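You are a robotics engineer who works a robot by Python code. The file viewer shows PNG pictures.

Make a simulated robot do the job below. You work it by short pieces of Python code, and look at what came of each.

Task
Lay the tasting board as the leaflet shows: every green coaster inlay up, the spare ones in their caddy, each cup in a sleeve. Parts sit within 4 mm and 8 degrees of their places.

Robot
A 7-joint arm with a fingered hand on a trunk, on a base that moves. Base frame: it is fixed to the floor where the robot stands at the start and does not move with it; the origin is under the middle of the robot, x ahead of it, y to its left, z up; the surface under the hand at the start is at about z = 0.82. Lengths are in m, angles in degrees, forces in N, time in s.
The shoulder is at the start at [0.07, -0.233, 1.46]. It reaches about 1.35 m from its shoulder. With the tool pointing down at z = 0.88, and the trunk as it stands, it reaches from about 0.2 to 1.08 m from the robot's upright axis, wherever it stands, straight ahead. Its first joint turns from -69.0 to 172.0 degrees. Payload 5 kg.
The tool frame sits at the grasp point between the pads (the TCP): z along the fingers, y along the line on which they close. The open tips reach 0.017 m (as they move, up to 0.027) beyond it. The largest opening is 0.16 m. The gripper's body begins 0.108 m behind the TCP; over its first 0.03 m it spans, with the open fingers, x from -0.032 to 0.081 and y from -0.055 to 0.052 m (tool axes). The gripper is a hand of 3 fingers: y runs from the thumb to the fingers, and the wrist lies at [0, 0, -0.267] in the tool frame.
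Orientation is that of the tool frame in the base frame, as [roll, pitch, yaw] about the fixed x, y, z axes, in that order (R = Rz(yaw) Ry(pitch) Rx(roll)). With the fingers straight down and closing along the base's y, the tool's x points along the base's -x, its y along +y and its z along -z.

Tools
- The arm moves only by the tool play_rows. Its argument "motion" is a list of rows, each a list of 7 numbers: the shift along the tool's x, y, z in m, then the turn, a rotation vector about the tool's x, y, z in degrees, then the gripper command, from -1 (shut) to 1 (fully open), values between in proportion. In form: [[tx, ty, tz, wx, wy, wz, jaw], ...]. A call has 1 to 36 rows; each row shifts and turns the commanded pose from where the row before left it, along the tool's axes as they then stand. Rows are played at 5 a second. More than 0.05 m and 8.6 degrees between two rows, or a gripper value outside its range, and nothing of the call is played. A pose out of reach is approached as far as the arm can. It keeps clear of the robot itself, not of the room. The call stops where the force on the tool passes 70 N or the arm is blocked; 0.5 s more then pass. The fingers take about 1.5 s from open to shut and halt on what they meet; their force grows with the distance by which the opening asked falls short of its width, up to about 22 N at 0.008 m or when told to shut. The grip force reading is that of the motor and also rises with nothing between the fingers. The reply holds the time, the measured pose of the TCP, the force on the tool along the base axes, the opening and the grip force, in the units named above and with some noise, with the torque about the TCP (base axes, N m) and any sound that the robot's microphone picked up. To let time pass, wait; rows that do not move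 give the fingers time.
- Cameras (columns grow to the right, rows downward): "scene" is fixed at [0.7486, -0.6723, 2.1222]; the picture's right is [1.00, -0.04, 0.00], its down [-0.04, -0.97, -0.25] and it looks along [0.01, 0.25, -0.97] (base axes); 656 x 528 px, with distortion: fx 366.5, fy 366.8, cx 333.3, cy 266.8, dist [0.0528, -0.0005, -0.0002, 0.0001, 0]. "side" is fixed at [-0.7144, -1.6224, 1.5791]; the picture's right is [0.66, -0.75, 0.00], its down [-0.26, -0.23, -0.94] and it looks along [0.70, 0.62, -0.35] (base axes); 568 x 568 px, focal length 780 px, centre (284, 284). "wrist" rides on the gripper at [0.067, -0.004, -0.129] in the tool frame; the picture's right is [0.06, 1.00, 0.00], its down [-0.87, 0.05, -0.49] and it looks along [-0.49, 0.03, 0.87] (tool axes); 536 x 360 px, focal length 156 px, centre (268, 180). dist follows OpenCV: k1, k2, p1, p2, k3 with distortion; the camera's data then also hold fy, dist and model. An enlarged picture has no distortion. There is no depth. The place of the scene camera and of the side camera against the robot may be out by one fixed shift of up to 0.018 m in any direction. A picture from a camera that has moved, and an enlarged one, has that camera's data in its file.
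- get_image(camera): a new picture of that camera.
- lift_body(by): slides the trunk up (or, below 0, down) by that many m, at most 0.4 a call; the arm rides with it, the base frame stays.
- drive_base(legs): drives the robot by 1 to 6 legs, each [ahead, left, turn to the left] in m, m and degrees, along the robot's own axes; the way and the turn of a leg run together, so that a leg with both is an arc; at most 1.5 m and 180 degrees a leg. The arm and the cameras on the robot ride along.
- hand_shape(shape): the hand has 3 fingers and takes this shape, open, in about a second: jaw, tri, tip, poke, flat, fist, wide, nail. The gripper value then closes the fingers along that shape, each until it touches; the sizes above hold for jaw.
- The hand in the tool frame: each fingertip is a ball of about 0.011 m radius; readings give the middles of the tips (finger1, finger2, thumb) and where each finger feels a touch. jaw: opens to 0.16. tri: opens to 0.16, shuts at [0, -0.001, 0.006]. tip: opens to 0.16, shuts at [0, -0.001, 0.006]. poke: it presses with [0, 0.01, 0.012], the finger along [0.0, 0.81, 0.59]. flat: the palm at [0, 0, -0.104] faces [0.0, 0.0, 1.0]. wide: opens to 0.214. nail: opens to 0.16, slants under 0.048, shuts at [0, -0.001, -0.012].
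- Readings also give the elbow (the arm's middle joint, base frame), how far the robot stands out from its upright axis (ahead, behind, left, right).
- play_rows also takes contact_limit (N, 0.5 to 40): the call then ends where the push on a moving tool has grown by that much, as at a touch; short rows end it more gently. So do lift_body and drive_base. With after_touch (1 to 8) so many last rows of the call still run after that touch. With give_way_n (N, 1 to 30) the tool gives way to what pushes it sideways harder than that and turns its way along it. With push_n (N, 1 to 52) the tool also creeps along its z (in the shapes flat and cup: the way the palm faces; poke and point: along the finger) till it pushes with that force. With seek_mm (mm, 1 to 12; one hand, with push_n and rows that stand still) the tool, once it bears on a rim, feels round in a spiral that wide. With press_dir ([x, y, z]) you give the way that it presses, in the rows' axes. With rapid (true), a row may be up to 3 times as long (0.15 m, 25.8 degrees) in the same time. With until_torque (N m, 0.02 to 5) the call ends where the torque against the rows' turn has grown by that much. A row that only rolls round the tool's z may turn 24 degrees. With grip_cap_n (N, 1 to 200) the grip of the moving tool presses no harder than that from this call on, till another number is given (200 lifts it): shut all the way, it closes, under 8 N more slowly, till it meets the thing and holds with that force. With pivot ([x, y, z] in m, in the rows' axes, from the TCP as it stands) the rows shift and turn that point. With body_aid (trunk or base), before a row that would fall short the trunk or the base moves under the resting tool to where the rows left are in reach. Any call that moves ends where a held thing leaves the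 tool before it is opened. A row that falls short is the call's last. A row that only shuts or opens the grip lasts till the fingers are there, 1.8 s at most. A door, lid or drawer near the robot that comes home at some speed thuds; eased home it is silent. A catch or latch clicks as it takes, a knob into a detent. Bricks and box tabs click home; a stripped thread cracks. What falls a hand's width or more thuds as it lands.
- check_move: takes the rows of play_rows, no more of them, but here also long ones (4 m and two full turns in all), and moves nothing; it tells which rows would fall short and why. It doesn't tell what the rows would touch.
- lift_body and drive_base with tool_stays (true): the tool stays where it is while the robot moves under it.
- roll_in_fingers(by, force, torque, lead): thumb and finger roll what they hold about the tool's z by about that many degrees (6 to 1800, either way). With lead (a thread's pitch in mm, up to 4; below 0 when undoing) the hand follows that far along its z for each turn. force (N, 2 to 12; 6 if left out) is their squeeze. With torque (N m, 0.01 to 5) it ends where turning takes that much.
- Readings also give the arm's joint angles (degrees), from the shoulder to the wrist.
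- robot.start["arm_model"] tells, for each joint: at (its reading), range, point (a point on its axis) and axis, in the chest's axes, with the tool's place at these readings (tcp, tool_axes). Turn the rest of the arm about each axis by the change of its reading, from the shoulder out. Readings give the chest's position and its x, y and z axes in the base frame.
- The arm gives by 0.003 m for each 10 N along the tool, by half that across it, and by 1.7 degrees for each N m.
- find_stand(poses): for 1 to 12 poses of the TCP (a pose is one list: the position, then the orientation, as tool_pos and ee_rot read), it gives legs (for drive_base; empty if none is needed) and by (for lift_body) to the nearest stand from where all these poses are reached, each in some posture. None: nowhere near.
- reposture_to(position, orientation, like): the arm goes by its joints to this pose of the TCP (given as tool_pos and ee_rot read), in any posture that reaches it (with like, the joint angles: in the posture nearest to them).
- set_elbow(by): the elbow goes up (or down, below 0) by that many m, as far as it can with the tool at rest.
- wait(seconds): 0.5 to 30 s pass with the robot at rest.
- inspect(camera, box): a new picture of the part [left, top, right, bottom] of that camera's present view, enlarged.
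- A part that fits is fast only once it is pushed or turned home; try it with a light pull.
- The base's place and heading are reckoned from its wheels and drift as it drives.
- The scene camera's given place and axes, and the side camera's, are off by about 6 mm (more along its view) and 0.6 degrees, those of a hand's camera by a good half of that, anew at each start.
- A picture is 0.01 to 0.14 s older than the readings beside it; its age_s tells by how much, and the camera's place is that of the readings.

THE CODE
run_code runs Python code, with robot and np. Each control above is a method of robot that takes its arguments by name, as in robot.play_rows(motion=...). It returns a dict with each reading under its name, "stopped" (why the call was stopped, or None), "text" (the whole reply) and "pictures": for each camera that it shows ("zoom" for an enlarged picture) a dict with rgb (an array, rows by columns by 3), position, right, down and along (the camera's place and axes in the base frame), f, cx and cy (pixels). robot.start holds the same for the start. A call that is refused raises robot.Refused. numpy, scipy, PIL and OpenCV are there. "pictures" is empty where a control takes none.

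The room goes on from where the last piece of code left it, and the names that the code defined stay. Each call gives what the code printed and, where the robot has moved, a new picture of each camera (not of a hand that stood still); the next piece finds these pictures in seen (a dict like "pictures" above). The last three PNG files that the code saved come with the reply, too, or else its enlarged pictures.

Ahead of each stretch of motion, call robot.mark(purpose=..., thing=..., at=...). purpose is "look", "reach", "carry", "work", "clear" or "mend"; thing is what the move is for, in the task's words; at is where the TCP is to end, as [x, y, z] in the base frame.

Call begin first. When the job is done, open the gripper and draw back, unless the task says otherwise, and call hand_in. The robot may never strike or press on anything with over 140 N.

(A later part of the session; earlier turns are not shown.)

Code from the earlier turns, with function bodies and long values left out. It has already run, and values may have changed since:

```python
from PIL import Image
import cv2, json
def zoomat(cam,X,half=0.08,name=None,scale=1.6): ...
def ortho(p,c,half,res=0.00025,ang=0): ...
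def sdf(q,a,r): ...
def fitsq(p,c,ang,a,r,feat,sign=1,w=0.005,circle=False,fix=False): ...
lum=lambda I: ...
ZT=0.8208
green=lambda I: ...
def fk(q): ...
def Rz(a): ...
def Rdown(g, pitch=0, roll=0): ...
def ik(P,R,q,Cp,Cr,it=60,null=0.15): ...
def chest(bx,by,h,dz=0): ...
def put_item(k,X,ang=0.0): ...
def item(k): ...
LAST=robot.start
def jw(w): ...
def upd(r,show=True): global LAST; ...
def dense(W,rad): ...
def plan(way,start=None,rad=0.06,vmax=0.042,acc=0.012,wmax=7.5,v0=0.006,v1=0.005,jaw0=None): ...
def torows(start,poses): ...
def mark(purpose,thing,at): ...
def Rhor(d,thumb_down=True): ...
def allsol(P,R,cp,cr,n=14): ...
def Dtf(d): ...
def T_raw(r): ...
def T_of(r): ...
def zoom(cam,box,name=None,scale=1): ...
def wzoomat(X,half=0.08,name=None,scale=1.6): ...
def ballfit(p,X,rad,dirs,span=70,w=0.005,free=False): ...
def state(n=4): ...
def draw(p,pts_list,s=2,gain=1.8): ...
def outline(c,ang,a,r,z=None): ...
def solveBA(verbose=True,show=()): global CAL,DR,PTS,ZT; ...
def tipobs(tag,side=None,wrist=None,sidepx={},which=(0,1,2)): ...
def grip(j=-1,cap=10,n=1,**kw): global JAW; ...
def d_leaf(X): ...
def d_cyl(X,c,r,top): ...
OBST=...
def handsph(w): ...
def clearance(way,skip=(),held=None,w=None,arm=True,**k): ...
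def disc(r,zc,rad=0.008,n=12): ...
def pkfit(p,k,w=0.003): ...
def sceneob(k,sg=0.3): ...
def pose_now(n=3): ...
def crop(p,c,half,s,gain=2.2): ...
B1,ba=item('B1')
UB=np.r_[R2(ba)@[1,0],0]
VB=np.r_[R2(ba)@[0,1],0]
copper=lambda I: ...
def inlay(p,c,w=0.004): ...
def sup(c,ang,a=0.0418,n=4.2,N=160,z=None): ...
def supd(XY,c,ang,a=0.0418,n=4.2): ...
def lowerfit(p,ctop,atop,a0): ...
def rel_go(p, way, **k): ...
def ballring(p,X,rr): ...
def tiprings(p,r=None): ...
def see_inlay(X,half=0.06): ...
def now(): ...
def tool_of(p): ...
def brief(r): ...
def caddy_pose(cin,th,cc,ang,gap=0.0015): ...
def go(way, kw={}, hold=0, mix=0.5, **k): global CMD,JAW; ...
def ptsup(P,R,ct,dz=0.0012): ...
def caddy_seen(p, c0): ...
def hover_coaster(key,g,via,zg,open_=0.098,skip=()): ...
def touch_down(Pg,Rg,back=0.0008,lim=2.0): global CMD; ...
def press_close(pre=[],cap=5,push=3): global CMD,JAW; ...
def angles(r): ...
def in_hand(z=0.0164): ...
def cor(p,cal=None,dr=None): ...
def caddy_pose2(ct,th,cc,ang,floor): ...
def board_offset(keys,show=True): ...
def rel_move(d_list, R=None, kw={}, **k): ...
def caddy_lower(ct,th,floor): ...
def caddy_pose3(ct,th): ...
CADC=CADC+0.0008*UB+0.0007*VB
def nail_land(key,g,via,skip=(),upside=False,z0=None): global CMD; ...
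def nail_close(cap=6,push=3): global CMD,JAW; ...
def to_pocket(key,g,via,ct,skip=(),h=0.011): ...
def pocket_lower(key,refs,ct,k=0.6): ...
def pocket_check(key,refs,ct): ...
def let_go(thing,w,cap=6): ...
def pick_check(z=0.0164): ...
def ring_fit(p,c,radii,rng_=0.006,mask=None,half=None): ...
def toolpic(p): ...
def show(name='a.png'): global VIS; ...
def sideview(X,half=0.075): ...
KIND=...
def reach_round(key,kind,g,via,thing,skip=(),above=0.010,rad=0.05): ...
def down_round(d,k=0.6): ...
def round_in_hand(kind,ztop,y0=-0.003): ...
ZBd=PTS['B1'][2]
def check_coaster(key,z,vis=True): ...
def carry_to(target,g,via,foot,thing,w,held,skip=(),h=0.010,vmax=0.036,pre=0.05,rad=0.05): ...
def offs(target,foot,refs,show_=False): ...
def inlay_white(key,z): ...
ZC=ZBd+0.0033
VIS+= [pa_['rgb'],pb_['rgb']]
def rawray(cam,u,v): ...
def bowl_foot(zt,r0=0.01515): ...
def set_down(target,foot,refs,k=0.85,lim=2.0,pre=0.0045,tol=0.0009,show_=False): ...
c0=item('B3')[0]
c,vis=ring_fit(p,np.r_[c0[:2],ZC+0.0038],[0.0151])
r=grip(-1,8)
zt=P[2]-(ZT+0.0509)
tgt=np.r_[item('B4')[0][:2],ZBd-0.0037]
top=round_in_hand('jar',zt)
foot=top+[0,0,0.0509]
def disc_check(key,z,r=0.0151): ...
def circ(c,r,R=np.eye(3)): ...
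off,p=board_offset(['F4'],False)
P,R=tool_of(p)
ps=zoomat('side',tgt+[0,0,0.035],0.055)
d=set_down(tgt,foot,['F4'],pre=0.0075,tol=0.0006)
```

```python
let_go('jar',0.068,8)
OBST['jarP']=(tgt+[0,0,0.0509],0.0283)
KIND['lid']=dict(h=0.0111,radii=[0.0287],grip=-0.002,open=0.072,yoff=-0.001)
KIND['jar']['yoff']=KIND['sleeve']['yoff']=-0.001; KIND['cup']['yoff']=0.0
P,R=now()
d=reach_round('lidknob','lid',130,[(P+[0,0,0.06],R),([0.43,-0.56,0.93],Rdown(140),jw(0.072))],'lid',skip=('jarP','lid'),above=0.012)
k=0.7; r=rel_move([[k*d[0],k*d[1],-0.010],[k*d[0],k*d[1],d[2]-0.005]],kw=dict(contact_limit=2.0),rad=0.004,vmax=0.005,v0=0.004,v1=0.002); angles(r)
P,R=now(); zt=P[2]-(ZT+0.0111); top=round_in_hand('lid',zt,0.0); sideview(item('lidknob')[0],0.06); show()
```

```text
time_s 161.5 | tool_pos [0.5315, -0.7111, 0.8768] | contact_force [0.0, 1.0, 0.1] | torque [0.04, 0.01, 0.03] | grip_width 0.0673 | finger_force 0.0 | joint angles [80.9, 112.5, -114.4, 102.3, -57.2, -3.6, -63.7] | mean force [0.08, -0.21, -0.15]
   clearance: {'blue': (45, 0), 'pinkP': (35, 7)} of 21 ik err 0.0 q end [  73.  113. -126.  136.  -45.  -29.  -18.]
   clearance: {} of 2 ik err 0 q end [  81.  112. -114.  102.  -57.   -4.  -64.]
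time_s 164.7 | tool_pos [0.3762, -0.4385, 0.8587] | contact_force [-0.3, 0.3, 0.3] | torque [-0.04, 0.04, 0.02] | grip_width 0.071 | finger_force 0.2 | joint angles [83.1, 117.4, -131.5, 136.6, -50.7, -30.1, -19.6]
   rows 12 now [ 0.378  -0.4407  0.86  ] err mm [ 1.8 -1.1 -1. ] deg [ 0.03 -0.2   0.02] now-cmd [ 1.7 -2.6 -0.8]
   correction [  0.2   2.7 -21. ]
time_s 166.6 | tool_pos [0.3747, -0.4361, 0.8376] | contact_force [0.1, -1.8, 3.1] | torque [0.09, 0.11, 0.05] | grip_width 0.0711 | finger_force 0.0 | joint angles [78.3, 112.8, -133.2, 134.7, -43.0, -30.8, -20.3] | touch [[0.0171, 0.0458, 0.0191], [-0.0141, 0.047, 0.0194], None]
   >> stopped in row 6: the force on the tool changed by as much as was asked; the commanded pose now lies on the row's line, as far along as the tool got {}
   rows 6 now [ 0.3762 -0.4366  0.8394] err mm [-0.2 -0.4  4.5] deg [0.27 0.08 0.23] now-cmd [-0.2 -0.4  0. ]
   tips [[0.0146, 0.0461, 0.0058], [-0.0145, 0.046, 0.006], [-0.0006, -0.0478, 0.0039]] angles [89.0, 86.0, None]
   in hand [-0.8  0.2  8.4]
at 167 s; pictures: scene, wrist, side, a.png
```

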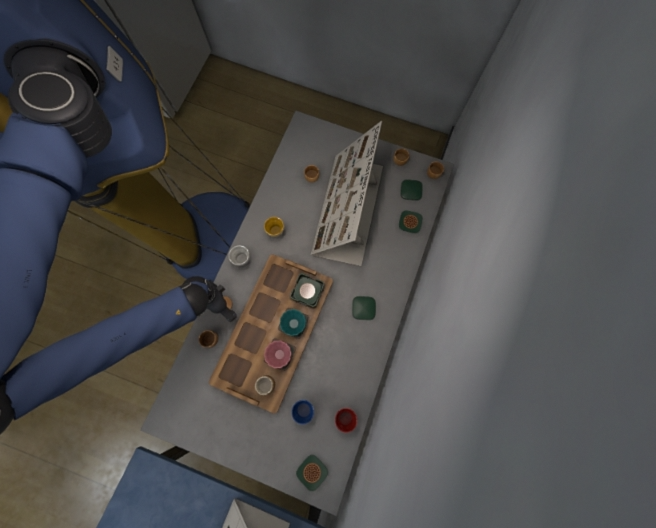

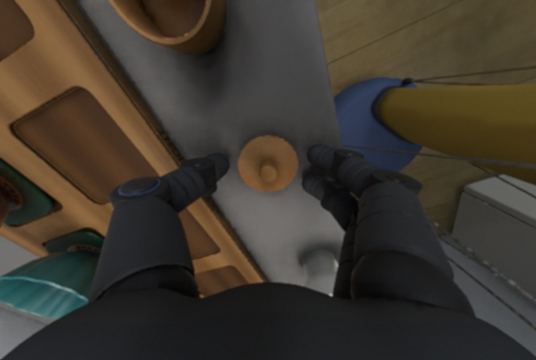

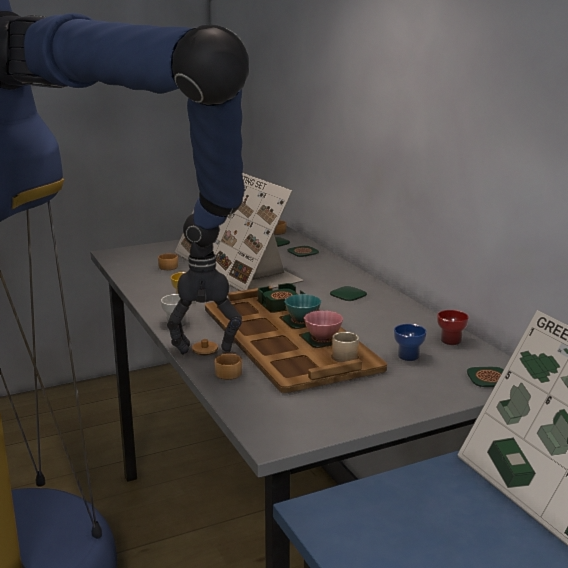

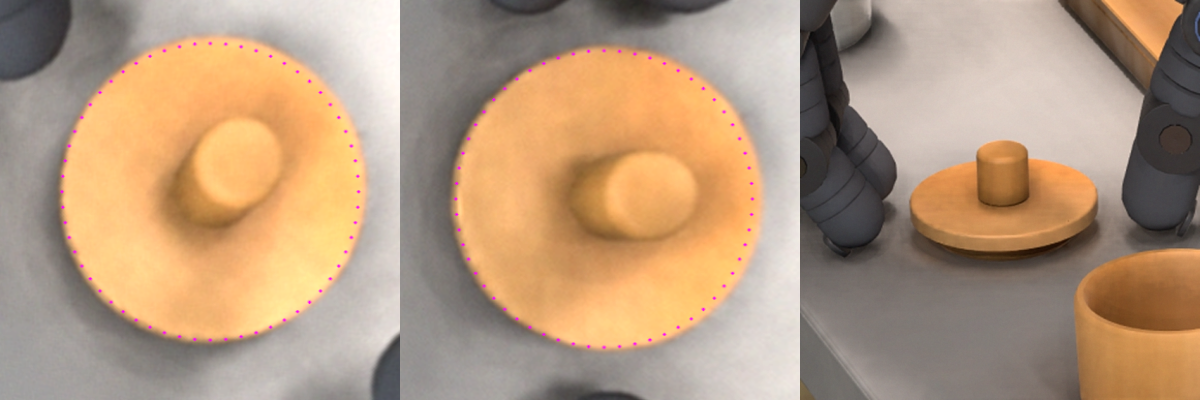

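```python
def lid_in_hand(zt):
    P,R=now(); p=wzoomat(P+R@np.array([0,0,zt]),0.05); t,F=toolpic(p)
    c,_,a,_,e=fitsq(t,np.array([0,0,-zt]),0,0.029,0,lambda I:np.log(I[...,0]+8)-np.log(I[...,2]+8),-1,0.005,circle=True) if False else fitsq(t,np.array([0,0,-zt]),0,0.029,0,lambda I:I[...,0]-I[...,2],-1,0.005,circle=True)
    VIS.append(draw(t,[(circ(c,a),(255,0,255))],1,1.8)); c=F@c; print('   lid in hand',(c*1000).round(1),'d',round(a*2000,1),'e',round(e,2)); return c
r=grip(-1,5); angles(r); assert r['finger_force']>3.5
zt=0.0081; top=lid_in_hand(zt); foot=top+[0,0,0.0064]   # underside of the disc
c0=item('B4')[0]; p=zoomat('scene',c0,0.06); cj,vis=ring_fit(p,np.r_[c0[:2],ZBd-0.0037+0.0509],KIND['jar']['radii']); VIS.append(vis); print('jar',(cj-c0)@UB*1000,(cj-c0)@VB*1000)
tgt=cj.copy(); OBST.pop('lid',None)
P,R=now()
Pp=carry_to(tgt,ba+180,[(P+[0,0,0.085],R),([0.45,-0.60,0.935],Rdown(145))],foot,'lid',0.05,disc(0.029,zt+0.005,0.006),skip=('jarP',),h=0.016,pre=0.022,rad=0.035,vmax=0.03)
angles(LAST); top=lid_in_hand(zt); foot=top+[0,0,0.0064]; d=offs(tgt,foot,['F4'],True)
off,p=board_offset(['F4'],False); P,R=tool_of(p); ps=zoomat('side',tgt+[0,0,0.01],0.055)
VIS.append(draw(ps,[(circ(P-off+R@top,0.029,R),(255,0,255)),(circ(tgt,0.0282),(0,255,255))],1,1.8)); show()
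```

```text
time_s 168.1 | tool_pos [0.3748, -0.4362, 0.838] | contact_force [-0.3, -0.1, 1.7] | torque [0.04, 0.04, -0.02] | grip_width 0.0503 | finger_force 4.5 | joint angles [78.3, 112.9, -133.2, 134.8, -42.9, -31.0, -20.4] | mean force [-0.32, 0.39, 2.14] | touch [[0.0129, 0.03, 0.0112], [-0.011, 0.0316, 0.011], [0.0013, -0.0272, 0.0081]]
   tips [[0.0156, 0.0366, 0.0053], [-0.0152, 0.0365, 0.0055], [-0.0002, -0.0362, 0.0052]] angles [42.0, 48.0, 18.0]
   lid in hand [-1.2  1.9  8.1] d 59.0 e 0.18
jar 0.18123914009609482 0.08457170979245543
   clearance: {'pinkP': (36, 17)} of 22 ik err 0.0 q end [  65.  112. -102.  104.  -54.    1.  -61.]
time_s 172.0 | tool_pos [0.5314, -0.7157, 0.9148] | contact_force [-0.2, -0.1, -0.3] | torque [0.0, 0.01, 0.02] | grip_width 0.0502 | finger_force 4.8 | joint angles [69.9, 113.4, -104.0, 104.7, -56.4, -0.8, -61.4] | touch [[0.012, 0.0279, 0.008], [-0.0108, 0.0287, 0.0082], [0.001, -0.0269, 0.0079]]
   rows 17 now [ 0.5325 -0.7183  0.9147] err mm [ 1.3 -0.2 -1.2] deg [-0.32 -0.08 -0.06] now-cmd [ 1.2 -0.7 -1.2]
   tips [[0.0149, 0.0366, 0.007], [-0.015, 0.0359, 0.0065], [-0.0002, -0.0362, 0.0052]] angles [7.0, 13.0, 16.0]
   lid in hand [-1.4  2.1  8.1] d 58.8 e 0.34
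    F4 u 0.0 v 2.5 ang -24.9 e 0.20
   foot-target u 1.0 v -2.0 z 14.8
at 172 s; pictures: scene, wrist, side, a.png
```

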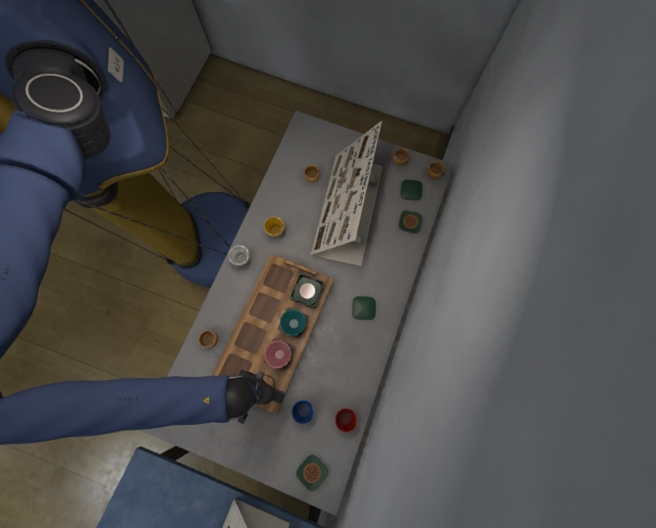

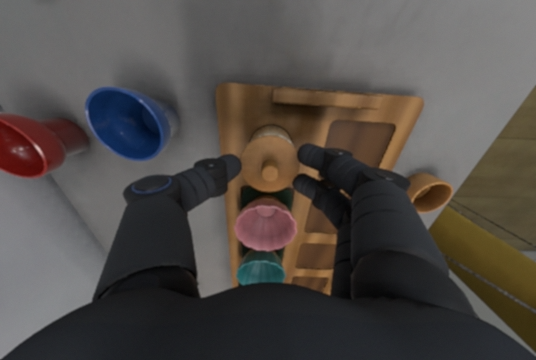

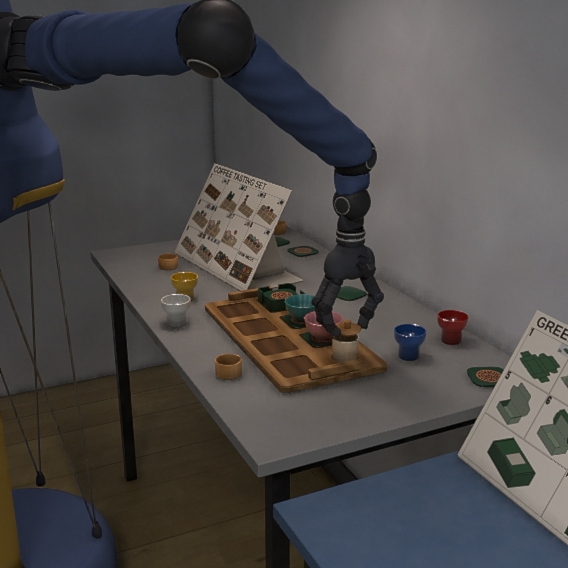

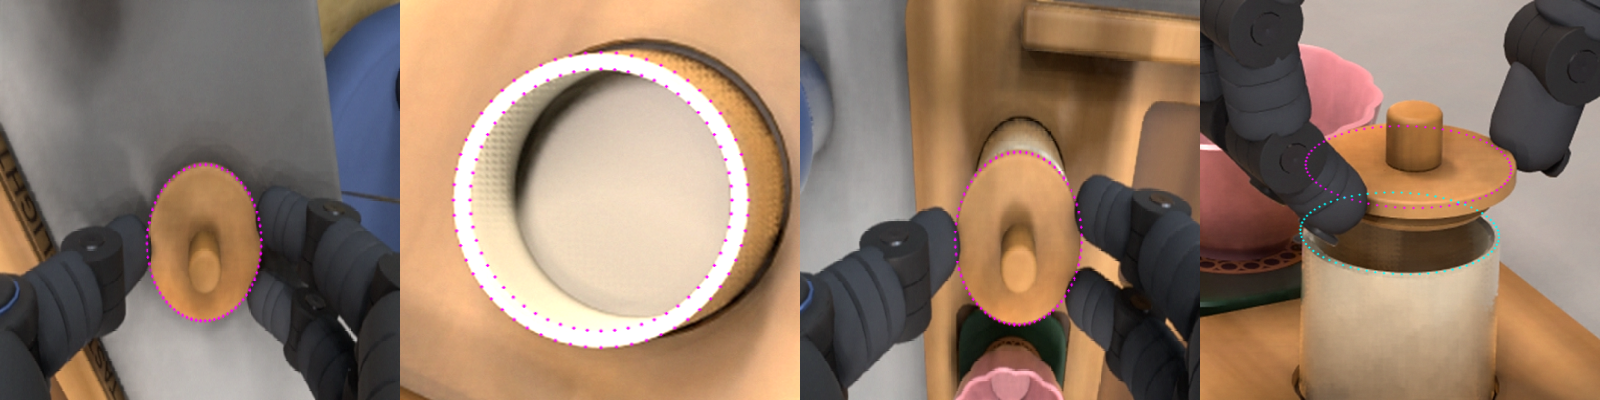

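```python
foot=foot+[0.001,-0.0003,-0.0005]
d=set_down(tgt,foot,['F4'],pre=0.009,tol=0.0006)
ps=zoomat('side',tgt+[0,0,0.0],0.05); Image.fromarray(draw(ps,[],1.2,1.9)).save('a.png')
```

```text
foot-target u 1.8 v -3.0 z 15.3
time_s 173.5 | tool_pos [0.5315, -0.7155, 0.9087] | contact_force [-0.1, 0.4, -0.5] | torque [0.0, 0.0, 0.01] | grip_width 0.0502 | finger_force 4.7 | joint angles [69.7, 113.1, -104.9, 104.6, -55.4, -1.0, -61.3] | touch [[0.0119, 0.028, 0.0082], [-0.0106, 0.0294, 0.0077], [0.001, -0.0265, 0.0076]]
   rows 3 now [ 0.5313 -0.7167  0.909 ] err mm [ 0.3 -2.1 -0.5] deg [-0.22 -0.1   0.05] now-cmd [ 0.3 -2.1 -0.5]
   foot-target u 1.5 v -2.7 z 9.7
time_s 175.6 | tool_pos [0.5296, -0.7116, 0.8954] | contact_force [-1.3, -0.1, 1.0] | torque [0.02, 0.02, 0.01] | grip_width 0.0502 | finger_force 5.3 | joint angles [69.3, 112.3, -106.1, 104.3, -53.8, -1.3, -60.9] | touch [[0.0125, 0.0284, 0.008], [-0.0107, 0.0292, 0.0077], [0.0013, -0.0269, 0.0085]]
   >> stopped in row 7: the force on the tool changed by as much as was asked; the commanded pose now lies on the row's line, as far along as the tool got {}
   rows 7 now [ 0.5303 -0.713   0.8962] err mm [-0.5 -1.1  1.4] deg [-0.23 -0.16  0.04] now-cmd [-0.5 -1.1  0. ]
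   foot-target u -0.8 v 0.4 z -3.1
at 176 s; pictures: scene, wrist, side, a.png
```

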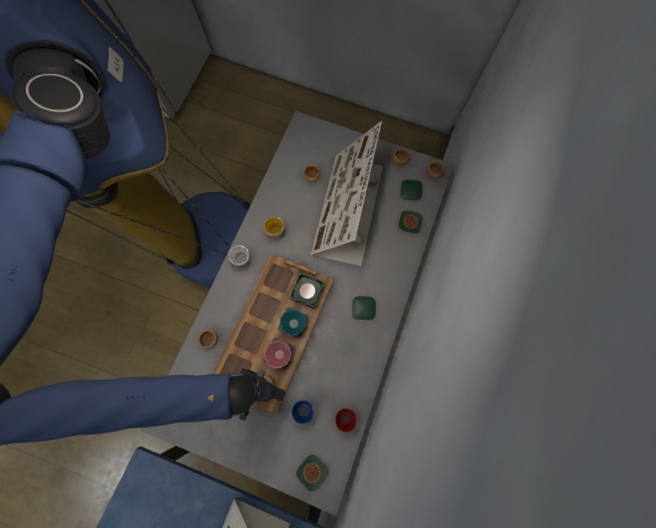

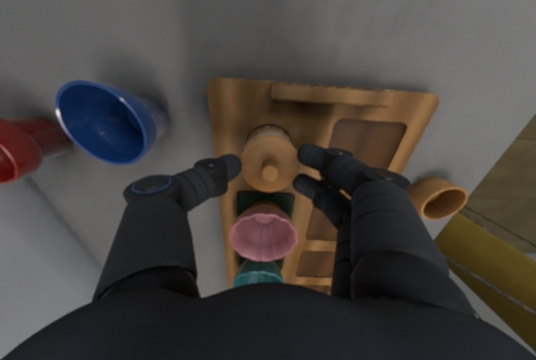

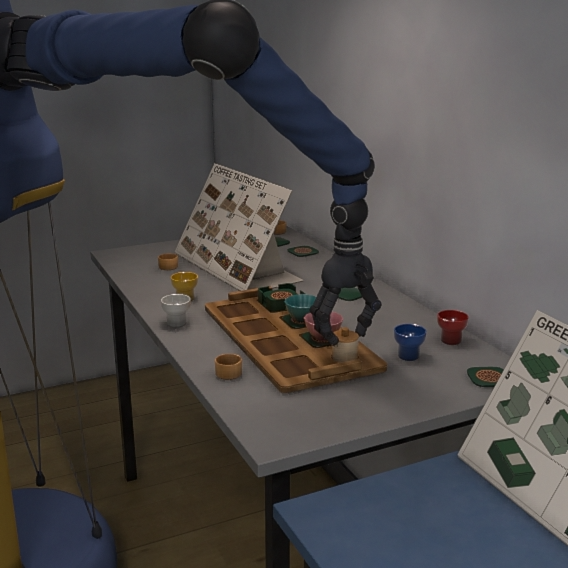

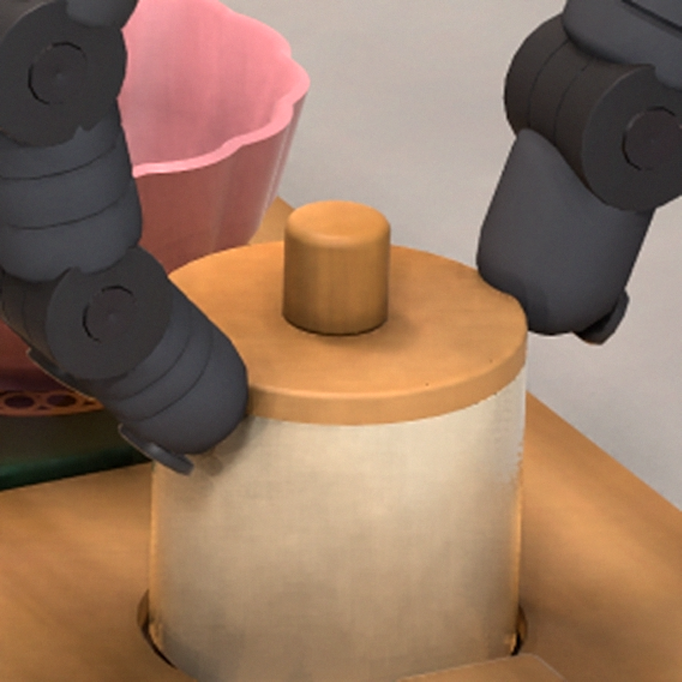

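```python
let_go('lid',0.068,5)
OBST['jarP']=(tgt+[0,0,0.022],0.029); OBST['caddyP']=(np.r_[CADC[:2],0.870],0.058)
OBST['leaf2']=(np.array([0.545,-1.125,1.045]),0.03)
P,R=now(); c,a=item('c5')
r=nail_land('c5',a+90,[(P+[0,0,0.055],R),([0.60,-0.87,0.945],Rdown(145))],skip=('jarP',))
ct,an_in,a_,_p=in_hand(0.0155); print(ct*1000,an_in); assert -5.5<ct[1]*1000<0.5
r=nail_close(); ct=pick_check()
P,R=now()
r,Pp=to_pocket('F4',ba+90,[(P+[0,0,0.06],R),([0.50,-0.90,0.905],Rdown(100)),([0.41,-0.76,0.91],Rdown(72))],ct)
ct=pick_check()
off,p=board_offset(['F3']); show()
```

```text
time_s 176.8 | tool_pos [0.5298, -0.7116, 0.8951] | contact_force [0.1, -0.7, -0.5] | torque [0.02, -0.01, -0.01] | grip_width 0.0674 | finger_force 0.1 | joint angles [69.3, 112.3, -106.2, 104.3, -53.7, -1.4, -60.9] | mean force [-0.02, 0.32, 0.54]
   clearance: {'wall': (46, 19), 'blue': (48, 7), 'pinkP': (45, 0)} of 21 ik err 0.0 q end [  55.   83. -101.   38.  -55.   31.  -66.]
time_s 179.6 | tool_pos [0.6747, -0.9826, 0.8537] | contact_force [-0.2, -0.3, -0.3] | torque [0.02, 0.02, 0.02] | grip_width 0.0674 | finger_force 0.1 | joint angles [58.1, 84.7, -105.1, 40.3, -53.0, 31.6, -63.9]
   rows 12 now [ 0.6747 -0.9874  0.8527] err mm [ 1.6 -4.1 -1.7] deg [ 0.1  -0.06 -0.03] now-cmd [ 1.6 -4.6 -1. ]
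   correction [ -2.5   6.1 -10.3] e 0.01
time_s 181.2 | tool_pos [0.6735, -0.9789, 0.8418] | contact_force [-0.2, 0.0, 1.1] | torque [-0.05, -0.01, 0.0] | grip_width 0.0682 | finger_force 0.0 | joint angles [56.5, 85.0, -104.6, 41.9, -51.1, 31.2, -62.1] | touch [None, None, [0.0002, -0.0426, 0.0151]]
   >> stopped in row 5: the force on the tool changed by as much as was asked; the commanded pose now lies on the row's line, as far along as the tool got {}
   rows 5 now [ 0.6726 -0.9808  0.8433] err mm [ 1.3 -2.3  4.9] deg [ 0.02 -0.2  -0.04] now-cmd [ 1.3 -2.3 -0. ]
   tips [[0.0151, 0.0447, 0.0067], [-0.0151, 0.0458, 0.0054], [-0.0004, -0.0463, 0.0049]] angles [None, None, 70.0]
[-0.1285 -1.6774 15.5   ] 0.2632868855211536
time_s 182.8 | tool_pos [0.6721, -0.9788, 0.843] | contact_force [-0.9, 0.0, 3.2] | torque [0.02, 0.04, 0.02] | grip_width 0.0563 | finger_force 6.3 | joint angles [56.5, 84.8, -104.7, 41.4, -51.4, 31.5, -62.3] | mean force [-0.56, 0.79, 3.62] | touch [[0.0108, 0.039, 0.0181], [-0.011, 0.0378, 0.0178], [0.0011, -0.0441, 0.0182]]
   tips [[0.015, 0.0393, 0.0066], [-0.0149, 0.0391, 0.0061], [0.0, -0.0396, 0.0051]] angles [89.0, 84.0, 71.0]
   in hand [-0.4 -3.2 16.4] 0.3 54.7
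   clearance: {'jarP': (33, 23)} of 27 ik err 0.0 q end [  69.  118. -115.  114.  -46.   -7.   29.]
time_s 187.3 | tool_pos [0.427, -0.6574, 0.867] | contact_force [-0.1, -0.2, -1.0] | torque [0.0, -0.02, 0.0] | grip_width 0.056 | finger_force 6.2 | joint angles [75.8, 120.2, -117.6, 114.2, -50.4, -9.2, 27.2] | touch [[0.0095, 0.0378, 0.0173], [-0.0093, 0.0378, 0.0187], [0.0009, -0.0451, 0.0181]]
   rows 21 now [ 0.4284 -0.6596  0.867 ] err mm [ 1.8  1.5 -1.9] deg [-0.4   0.02  0.23] now-cmd [ 1.8  1.5 -1.9]
   tips [[0.015, 0.0393, 0.0066], [-0.0149, 0.0391, 0.0061], [0.0, -0.0396, 0.0051]] angles [82.0, 84.0, 67.0]
   in hand [-0.3 -3.4 16.4] 0.1 54.4
    F3 u 1.0 v 2.4 ang -25.1 e 0.09
at 187 s; pictures: scene, wrist, side, a.png
```

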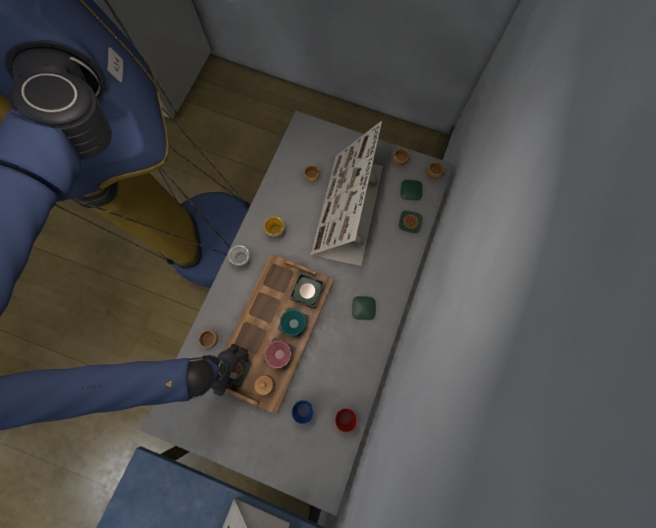

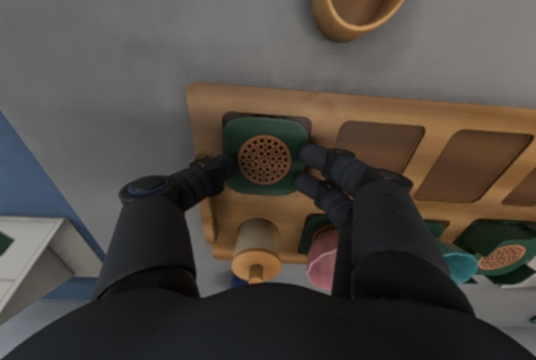

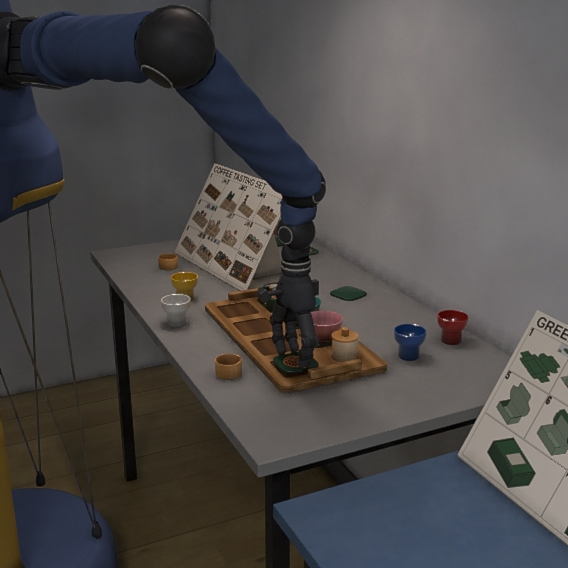

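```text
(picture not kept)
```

```python
import inspect as _ins
print(now(), ct)
```

```text
(array([ 0.4284, -0.6596,  0.867 ]), array([[-0.9079,  0.4192, -0.0004],
       [ 0.4192,  0.9079, -0.0069],
       [-0.0026, -0.0064, -1.    ]])) [-0.0003 -0.0034  0.0164]
at 187 s; pictures: none, as the robot has not moved
```

```python
mark('carry','green coaster',now()[0]-[0,0,0.010])
d=pocket_lower('F4',['F3'],ct)
show()
```

```text
F3 u 1.0 v 2.4 ang -25.1 e 0.09
   correction u 0.1 v 0.6 z -9.1
time_s 188.8 | tool_pos [0.4258, -0.6566, 0.8596] | contact_force [0.1, 0.6, -0.6] | torque [0.02, 0.0, -0.02] | grip_width 0.056 | finger_force 5.9 | joint angles [77.3, 119.9, -119.7, 113.6, -49.6, -9.8, 26.7] | touch [[0.0098, 0.0384, 0.0175], [-0.0106, 0.0369, 0.018], [0.002, -0.0451, 0.0185]]
   >> stopped in row 5: the force on the tool changed by as much as was asked; the commanded pose now lies on the row's line, as far along as the tool got {}
   rows 5 now [ 0.4251 -0.6579  0.8587] err mm [-1.7  2.9  1.9] deg [-0.24  0.04  0.27] now-cmd [-1.7  2.9  0. ]
   coaster-pocket u -1.3 v 0.3 z 0.8 yaw 0.3
at 189 s; pictures: scene, wrist, side, b.png, a.png
```

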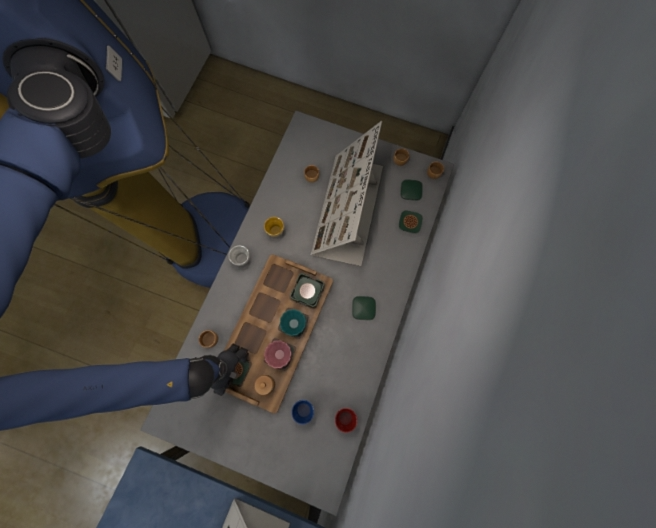

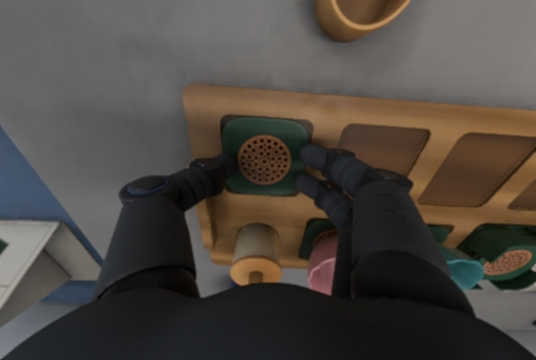

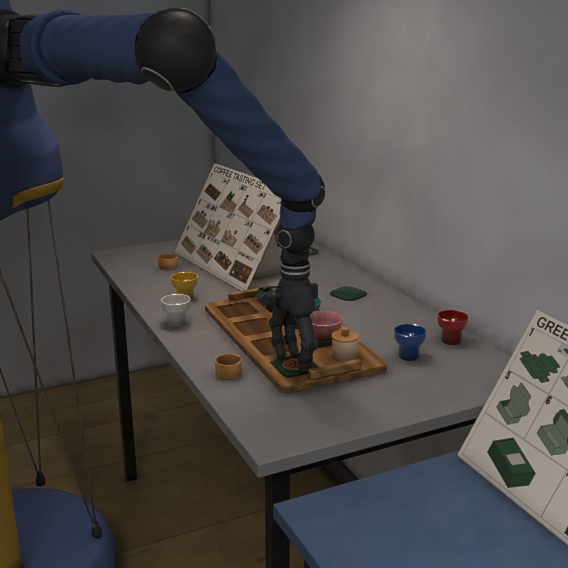

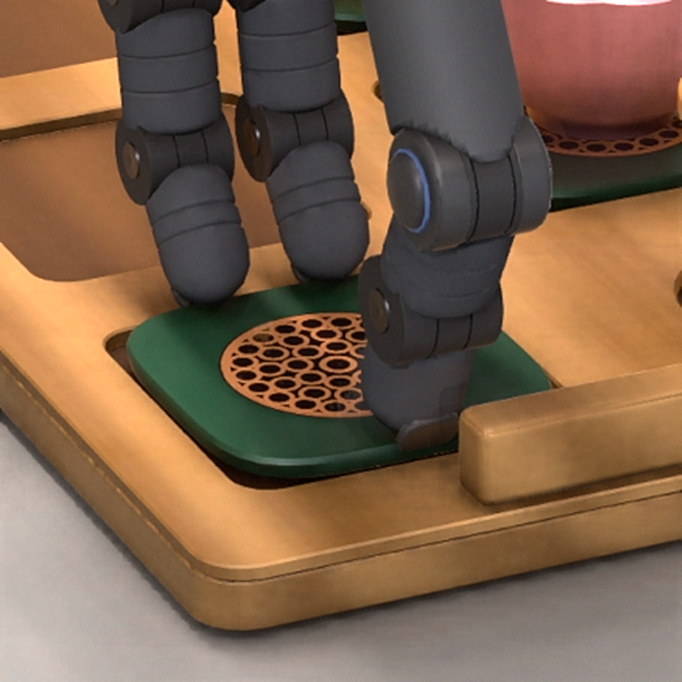

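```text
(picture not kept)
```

```python
r=let_go('green coaster',0.0625); angles(r)
ps=zoomat('side',item('F4')[0]+[0,0,0.01],0.075); Image.fromarray(draw(ps,[],1.2,2.0)).save('b.png')
P=now()[0]; c,a=item('lowA'); print(c,a)
g=71.8; Rg=Rdown(g); Pg=np.array([c[0],c[1],ZT+0.0225])+0.0027*Rg[:,1]
via=[(P+[0,0,0.03],Rdown(65),None),(P+[0.01,0.01,0.10],Rdown(65),jw(0.068)),((0.88,-0.46,0.945),Rdown(68)),((1.0,-0.335,0.92),Rdown(70))]
clearance(via+[(Pg+[0,0,0.055],Rg,jw(0.068)),(Pg+[0,0,0.012],Rg)],rad=0.045)
print(robot.start['arm_model'])
show()
```

```text
time_s 190.2 | tool_pos [0.4253, -0.6583, 0.859] | contact_force [0.2, -0.1, -0.5] | torque [0.01, 0.0, -0.03] | grip_width 0.0616 | finger_force 0.2 | joint angles [77.3, 119.8, -119.8, 113.5, -49.5, -9.8, 26.7] | mean force [-0.09, 0.42, -0.09]
   tips [[0.0156, 0.0419, 0.0065], [-0.0153, 0.0418, 0.006], [-0.0002, -0.0434, 0.005]] angles [None, None, None]
[ 1.0712 -0.1505  0.8256] -18.153209799024324
   clearance: {'wall': (28, 39), 'tealP': (46, 16), 'pinkP': (47, 15), 'jarP': (48, 9)} of 50 ik err 0.0 q end [ 73.  40. -91.  61. -74.  -6.  52.]
{'at': [103.46, 8.34, -115.97, 87.86, -66.53, 13.92, 79.42], 'range': [[-66.0, 170.0], [-23.0, 147.0], [-147.0, 147.0], [2.0, 144.0], [-84.0, 84.0], [-115.0, 115.0], [-172.0, 172.0]], 'point': [[0.0622, -0.1427, 0.0011], [0.0622, -0.2306, 0.0013], [0.2241, -0.255, 0.041], [0.6106, -0.2783, 0.1187], [0.7595, 0.0894, -0.036], [0.7827, 0.085, -0.1272], [0.7832, 0.0848, -0.1822]], 'axis': [[0.0, -1.0, 0.0018], [0.2379, -0.0017, -0.9713], [0.961, -0.1446, 0.2357], [-0.1522, 0.4349, 0.8875], [0.9517, -0.1777, 0.2503], [0.1839, 0.983, -0.0013], [0.0095, -0.0032, -0.9999]], 'slides': [False, False, False, False, False, False, False], 'tcp': [0.7852, 0.0841, -0.3939], 'tool_axes':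 [[-1.0, 0.0002, -0.0095], [0.0002, 1.0, -0.0032], [0.0095, -0.0032, -0.9999]]}
at 190 s; pictures: scene, wrist, side, b.png, a.png
```

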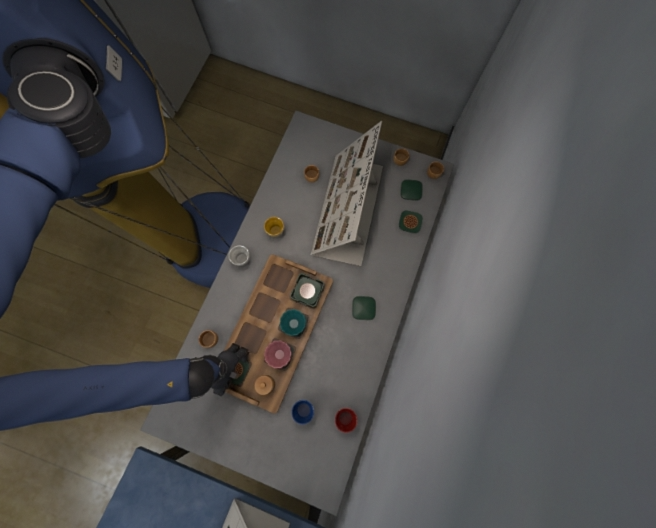

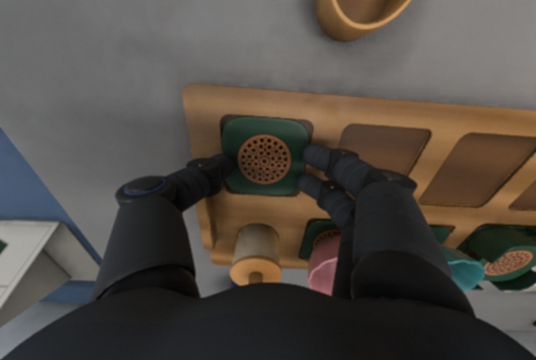

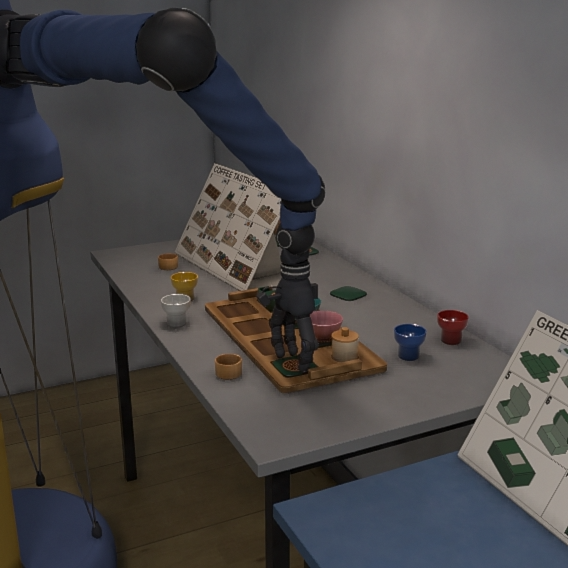

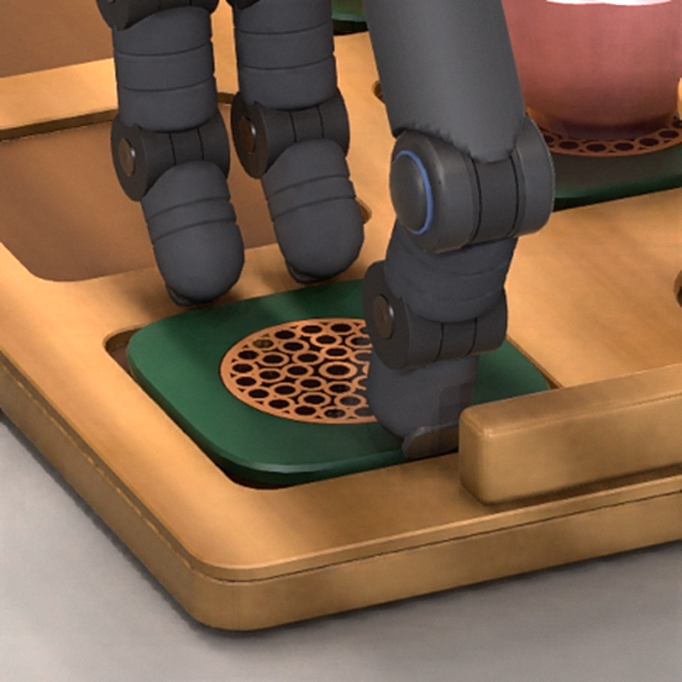

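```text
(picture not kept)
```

```python
r=nail_land('lowA',71.8,via)
ct,an_in,a_,_p=in_hand(0.0155); print((ct*1000).round(1),an_in,a_)
show()
```

```text
clearance: {'wall': (28, 39), 'tealP': (46, 16), 'pinkP': (47, 15), 'jarP': (48, 9)} of 50 ik err 0.0 q end [ 74.  40. -91.  61. -74.  -6.  52.]
time_s 196.5 | tool_pos [1.0684, -0.1459, 0.8529] | contact_force [-0.4, 0.1, 0.1] | torque [-0.02, 0.02, -0.03] | grip_width 0.0678 | finger_force 0.0 | joint angles [76.2, 41.5, -96.3, 65.6, -71.3, -3.3, 55.7]
   rows 26 now [ 1.0698 -0.1484  0.8524] err mm [-2.2 -0.5 -2.1] deg [ 0.15 -0.08 -0.03] now-cmd [-3.6  3.  -2. ]
   correction [ 2.   0.1 -9.9] e 0.0
time_s 198.0 | tool_pos [1.0702, -0.1461, 0.8425] | contact_force [0.3, 1.1, 0.8] | torque [-0.06, 0.0, -0.02] | grip_width 0.0678 | finger_force 0.0 | joint angles [76.3, 41.0, -97.8, 64.7, -70.2, -2.6, 55.7] | touch [None, None, [-0.0009, -0.0438, 0.0143]]
   >> stopped in row 4: the force on the tool changed by as much as was asked; the commanded pose now lies on the row's line, as far along as the tool got {}
   rows 4 now [ 1.0719 -0.1497  0.8423] err mm [-2.8  1.7  2.9] deg [-0.08  0.07  0.25] now-cmd [-2.8  1.7  0. ]
   tips [[0.0148, 0.0442, 0.0068], [-0.0151, 0.0437, 0.0061], [0.0004, -0.0462, 0.0052]] angles [None, None, 75.0]
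[-1.1 -2.3 15.5] 0.01075830907503739 0.027352744384965204
at 198 s; pictures: scene, wrist, side, a.png
```

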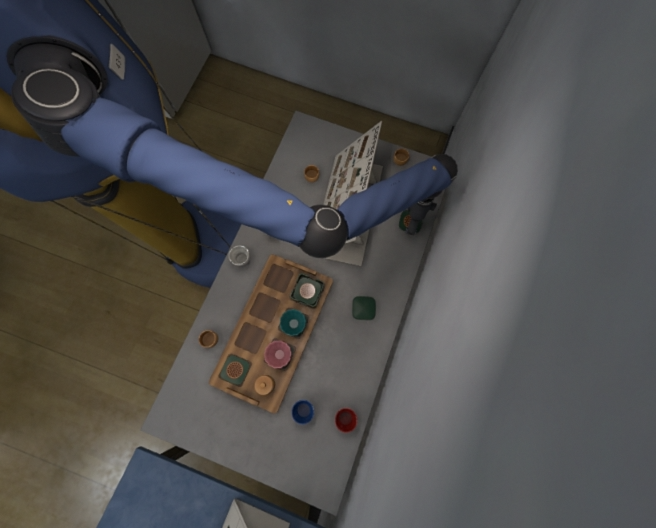

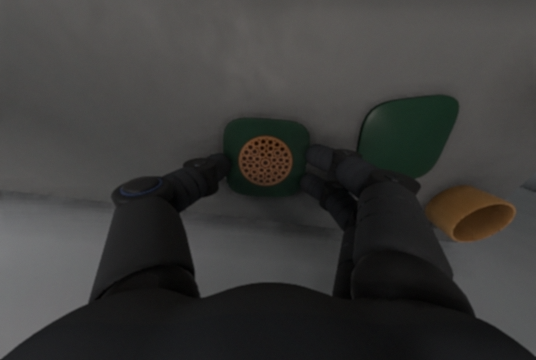

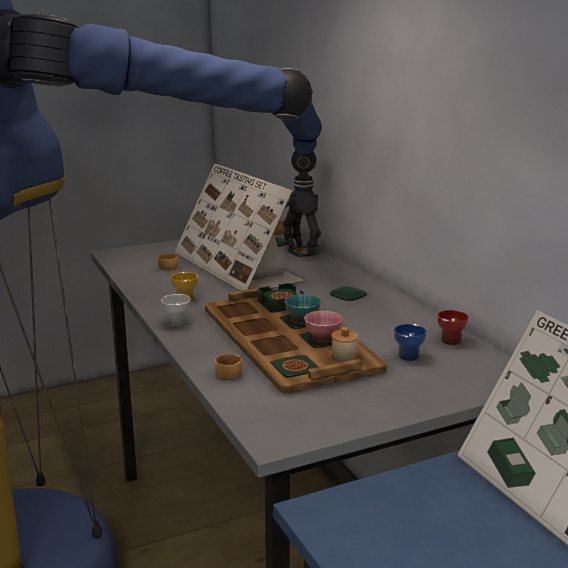

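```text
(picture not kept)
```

```python
c,a=item('u2'); pu2=wzoomat(np.r_[c[:2],ZT+0.007],0.075); Image.fromarray(pu2['rgb']).save('b.png')
r=nail_close(); ct=pick_check()
show()
```

```text
time_s 199.6 | tool_pos [1.07, -0.1458, 0.8438] | contact_force [-0.4, 0.4, 1.7] | torque [0.14, -0.02, -0.02] | grip_width 0.0565 | finger_force 6.6 | joint angles [76.3, 41.1, -97.7, 64.9, -70.0, -2.6, 55.7] | mean force [0.16, 0.57, 3.64] | touch [[0.0097, 0.039, 0.0173], [-0.0112, 0.0378, 0.0177], [-0.0052, -0.044, 0.0187]]
   tips [[0.0142, 0.0387, 0.0062], [-0.0148, 0.0384, 0.006], [0.0004, -0.0398, 0.0052]] angles [88.0, 87.0, 73.0]
   in hand [-0.8 -3.2 16.4] 0.1 54.6
at 200 s; pictures: scene, wrist, side, b.png, a.png
```

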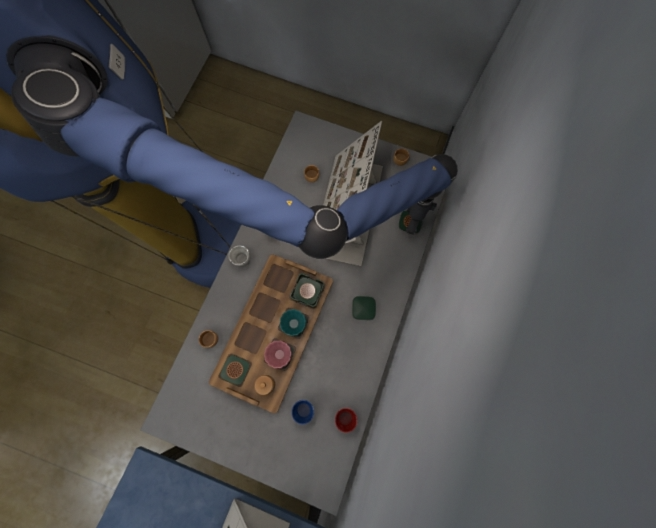

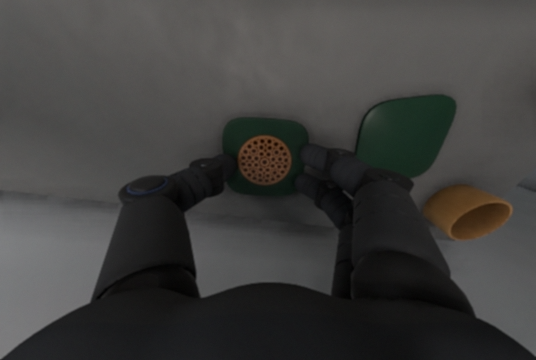

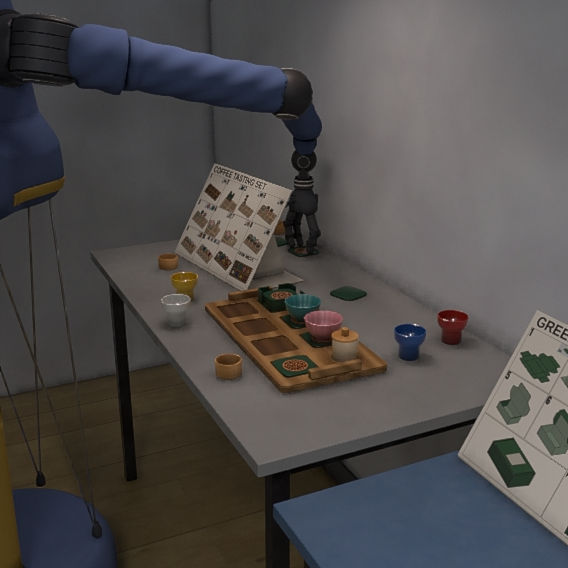

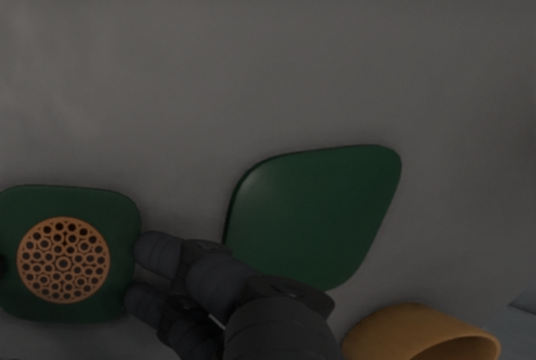

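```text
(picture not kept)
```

```python
print(PTS.keys()); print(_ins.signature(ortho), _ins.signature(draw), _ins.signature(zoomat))
F1=item('F1')[0]; F4=item('F4')[0]
p=zoomat('scene',F1+0.03*VB+0.04*UB,0.11); ps=zoomat('side',F1+0.03*VB+0.04*UB,0.11)
def ln(c,v,z,u0=-0.05,u1=0.15): return np.array([np.r_[(c+v*VB+u*UB)[:2],z] for u in np.linspace(u0,u1,12)])
L=[ln(F1,v,ZBd) for v in (0.0436,0.0536,0.0636)]
Image.fromarray(draw(p,L,1.2,2.0)).save('b.png'); Image.fromarray(draw(ps,L,1.2,2.0)).save('c.png')
show()
```

```text
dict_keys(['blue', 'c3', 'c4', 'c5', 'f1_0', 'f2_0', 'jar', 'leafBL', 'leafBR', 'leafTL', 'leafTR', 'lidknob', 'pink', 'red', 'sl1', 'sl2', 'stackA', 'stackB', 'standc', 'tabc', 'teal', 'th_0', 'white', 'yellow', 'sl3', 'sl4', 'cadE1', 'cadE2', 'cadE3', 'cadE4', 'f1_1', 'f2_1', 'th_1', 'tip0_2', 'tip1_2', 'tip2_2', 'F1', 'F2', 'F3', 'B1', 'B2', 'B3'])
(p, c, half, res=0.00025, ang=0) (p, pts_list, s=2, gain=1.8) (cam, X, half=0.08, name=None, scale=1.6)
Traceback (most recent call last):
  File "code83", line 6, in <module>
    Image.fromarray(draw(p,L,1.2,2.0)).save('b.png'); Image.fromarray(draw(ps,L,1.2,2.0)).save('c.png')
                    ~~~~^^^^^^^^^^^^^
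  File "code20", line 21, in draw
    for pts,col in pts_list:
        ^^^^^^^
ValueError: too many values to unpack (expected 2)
at 200 s; pictures: 666_zoom.png, 667_zoom.png
```

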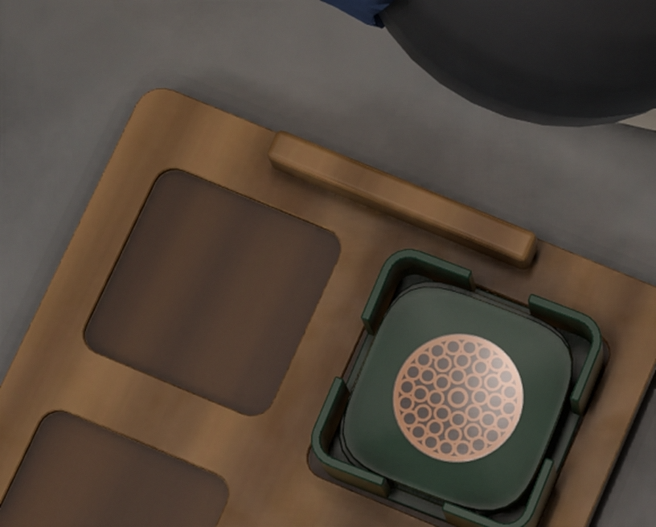

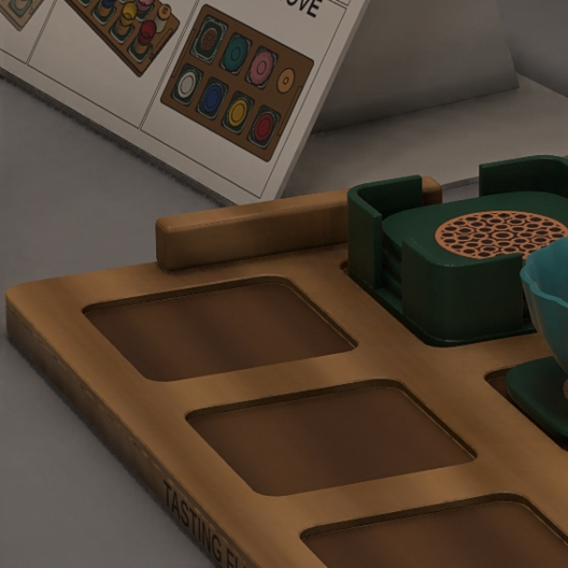

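```python
P=now()[0]
via=[(P+[0,0,0.025],Rdown(71.8)),(P+[-0.012,-0.04,0.065],Rdown(71.5)),((1.0,-0.335,0.92),Rdown(70)),((0.86,-0.445,0.935),Rdown(68)),((0.68,-0.43,0.935),Rdown(66))]
r,Pp=to_pocket('F1',ba+90,via,ct)
ct=pick_check()
d=pocket_lower('F1',['F2'],ct)
show()
```

```text
clearance: {'wall': (32, 9), 'tealP': (24, 30), 'caddyP': (6, 36)} of 39 ik err 0.0 q end [  64.   90. -102.  130.  -59.  -24.   72.]
Traceback (most recent call last):
  File "code84", line 3, in <module>
    r,Pp=to_pocket('F1',ba+90,via,ct)
         ~~~~~~~~~^^^^^^^^^^^^^^^^^^^
  File "code60", line 5, in to_pocket
    assert clearance(way,w=0.06,held=disc(0.05,0.02,0.005),skip=skip)>0.008
           ^^^^^^^^^^^^^^^^^^^^^^^^^^^^^^^^^^^^^^^^^^^^^^^^^^^^^^^^^^^^^^^^
AssertionError
at 200 s; pictures: none, as the robot has not moved
```

```python
OBST['caddyP']=(OBST['caddyP'][0],0.053)
r,Pp=to_pocket('F1',ba+90,via,ct)
ct=pick_check()
d=pocket_lower('F1',['F2'],ct)
show()
```

```text
clearance: {'wall': (32, 9), 'tealP': (24, 30), 'caddyP': (10, 36)} of 39 ik err 0.0 q end [  64.   90. -102.  130.  -59.  -24.   72.]
time_s 202.0 | tool_pos [1.0121, -0.2998, 0.916] | contact_force [-0.1, -0.4, -0.1] | torque [-0.02, -0.03, -0.01] | grip_width 0.0359 | finger_force 0.1 | joint angles [79.3, 57.4, -95.8, 78.0, -74.4, -3.2, 52.9]
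   >> stopped in row 10: the held thing left the tool; the commanded pose is now the measured one {}
   rows 29 now [ 1.0126 -0.3024  0.9168] err mm [441.2  47.6  47.9] deg [-0.32  0.07  6.01] now-cmd [ 0.3  0.  -1.1]
   tips [[0.015, 0.0295, 0.0073], [-0.0149, 0.0294, 0.0066], [0.0001, -0.03, 0.0054]] angles [None, None, None]
Traceback (most recent call last):
  File "code85", line 3, in <module>
    ct=pick_check()
  File "code62", line 5, in pick_check
    r=LAST; assert r['finger_force']>4 and 0.053<r['grip_width']<0.061,(r['finger_force'],r['grip_width'])
                   ^^^^^^^^^^^^^^^^^^^^^^^^^^^^^^^^^^^^^^^^^^^^^^^^^^^
AssertionError: (0.1, 0.0359)
at 202 s; pictures: scene, wrist, side
```

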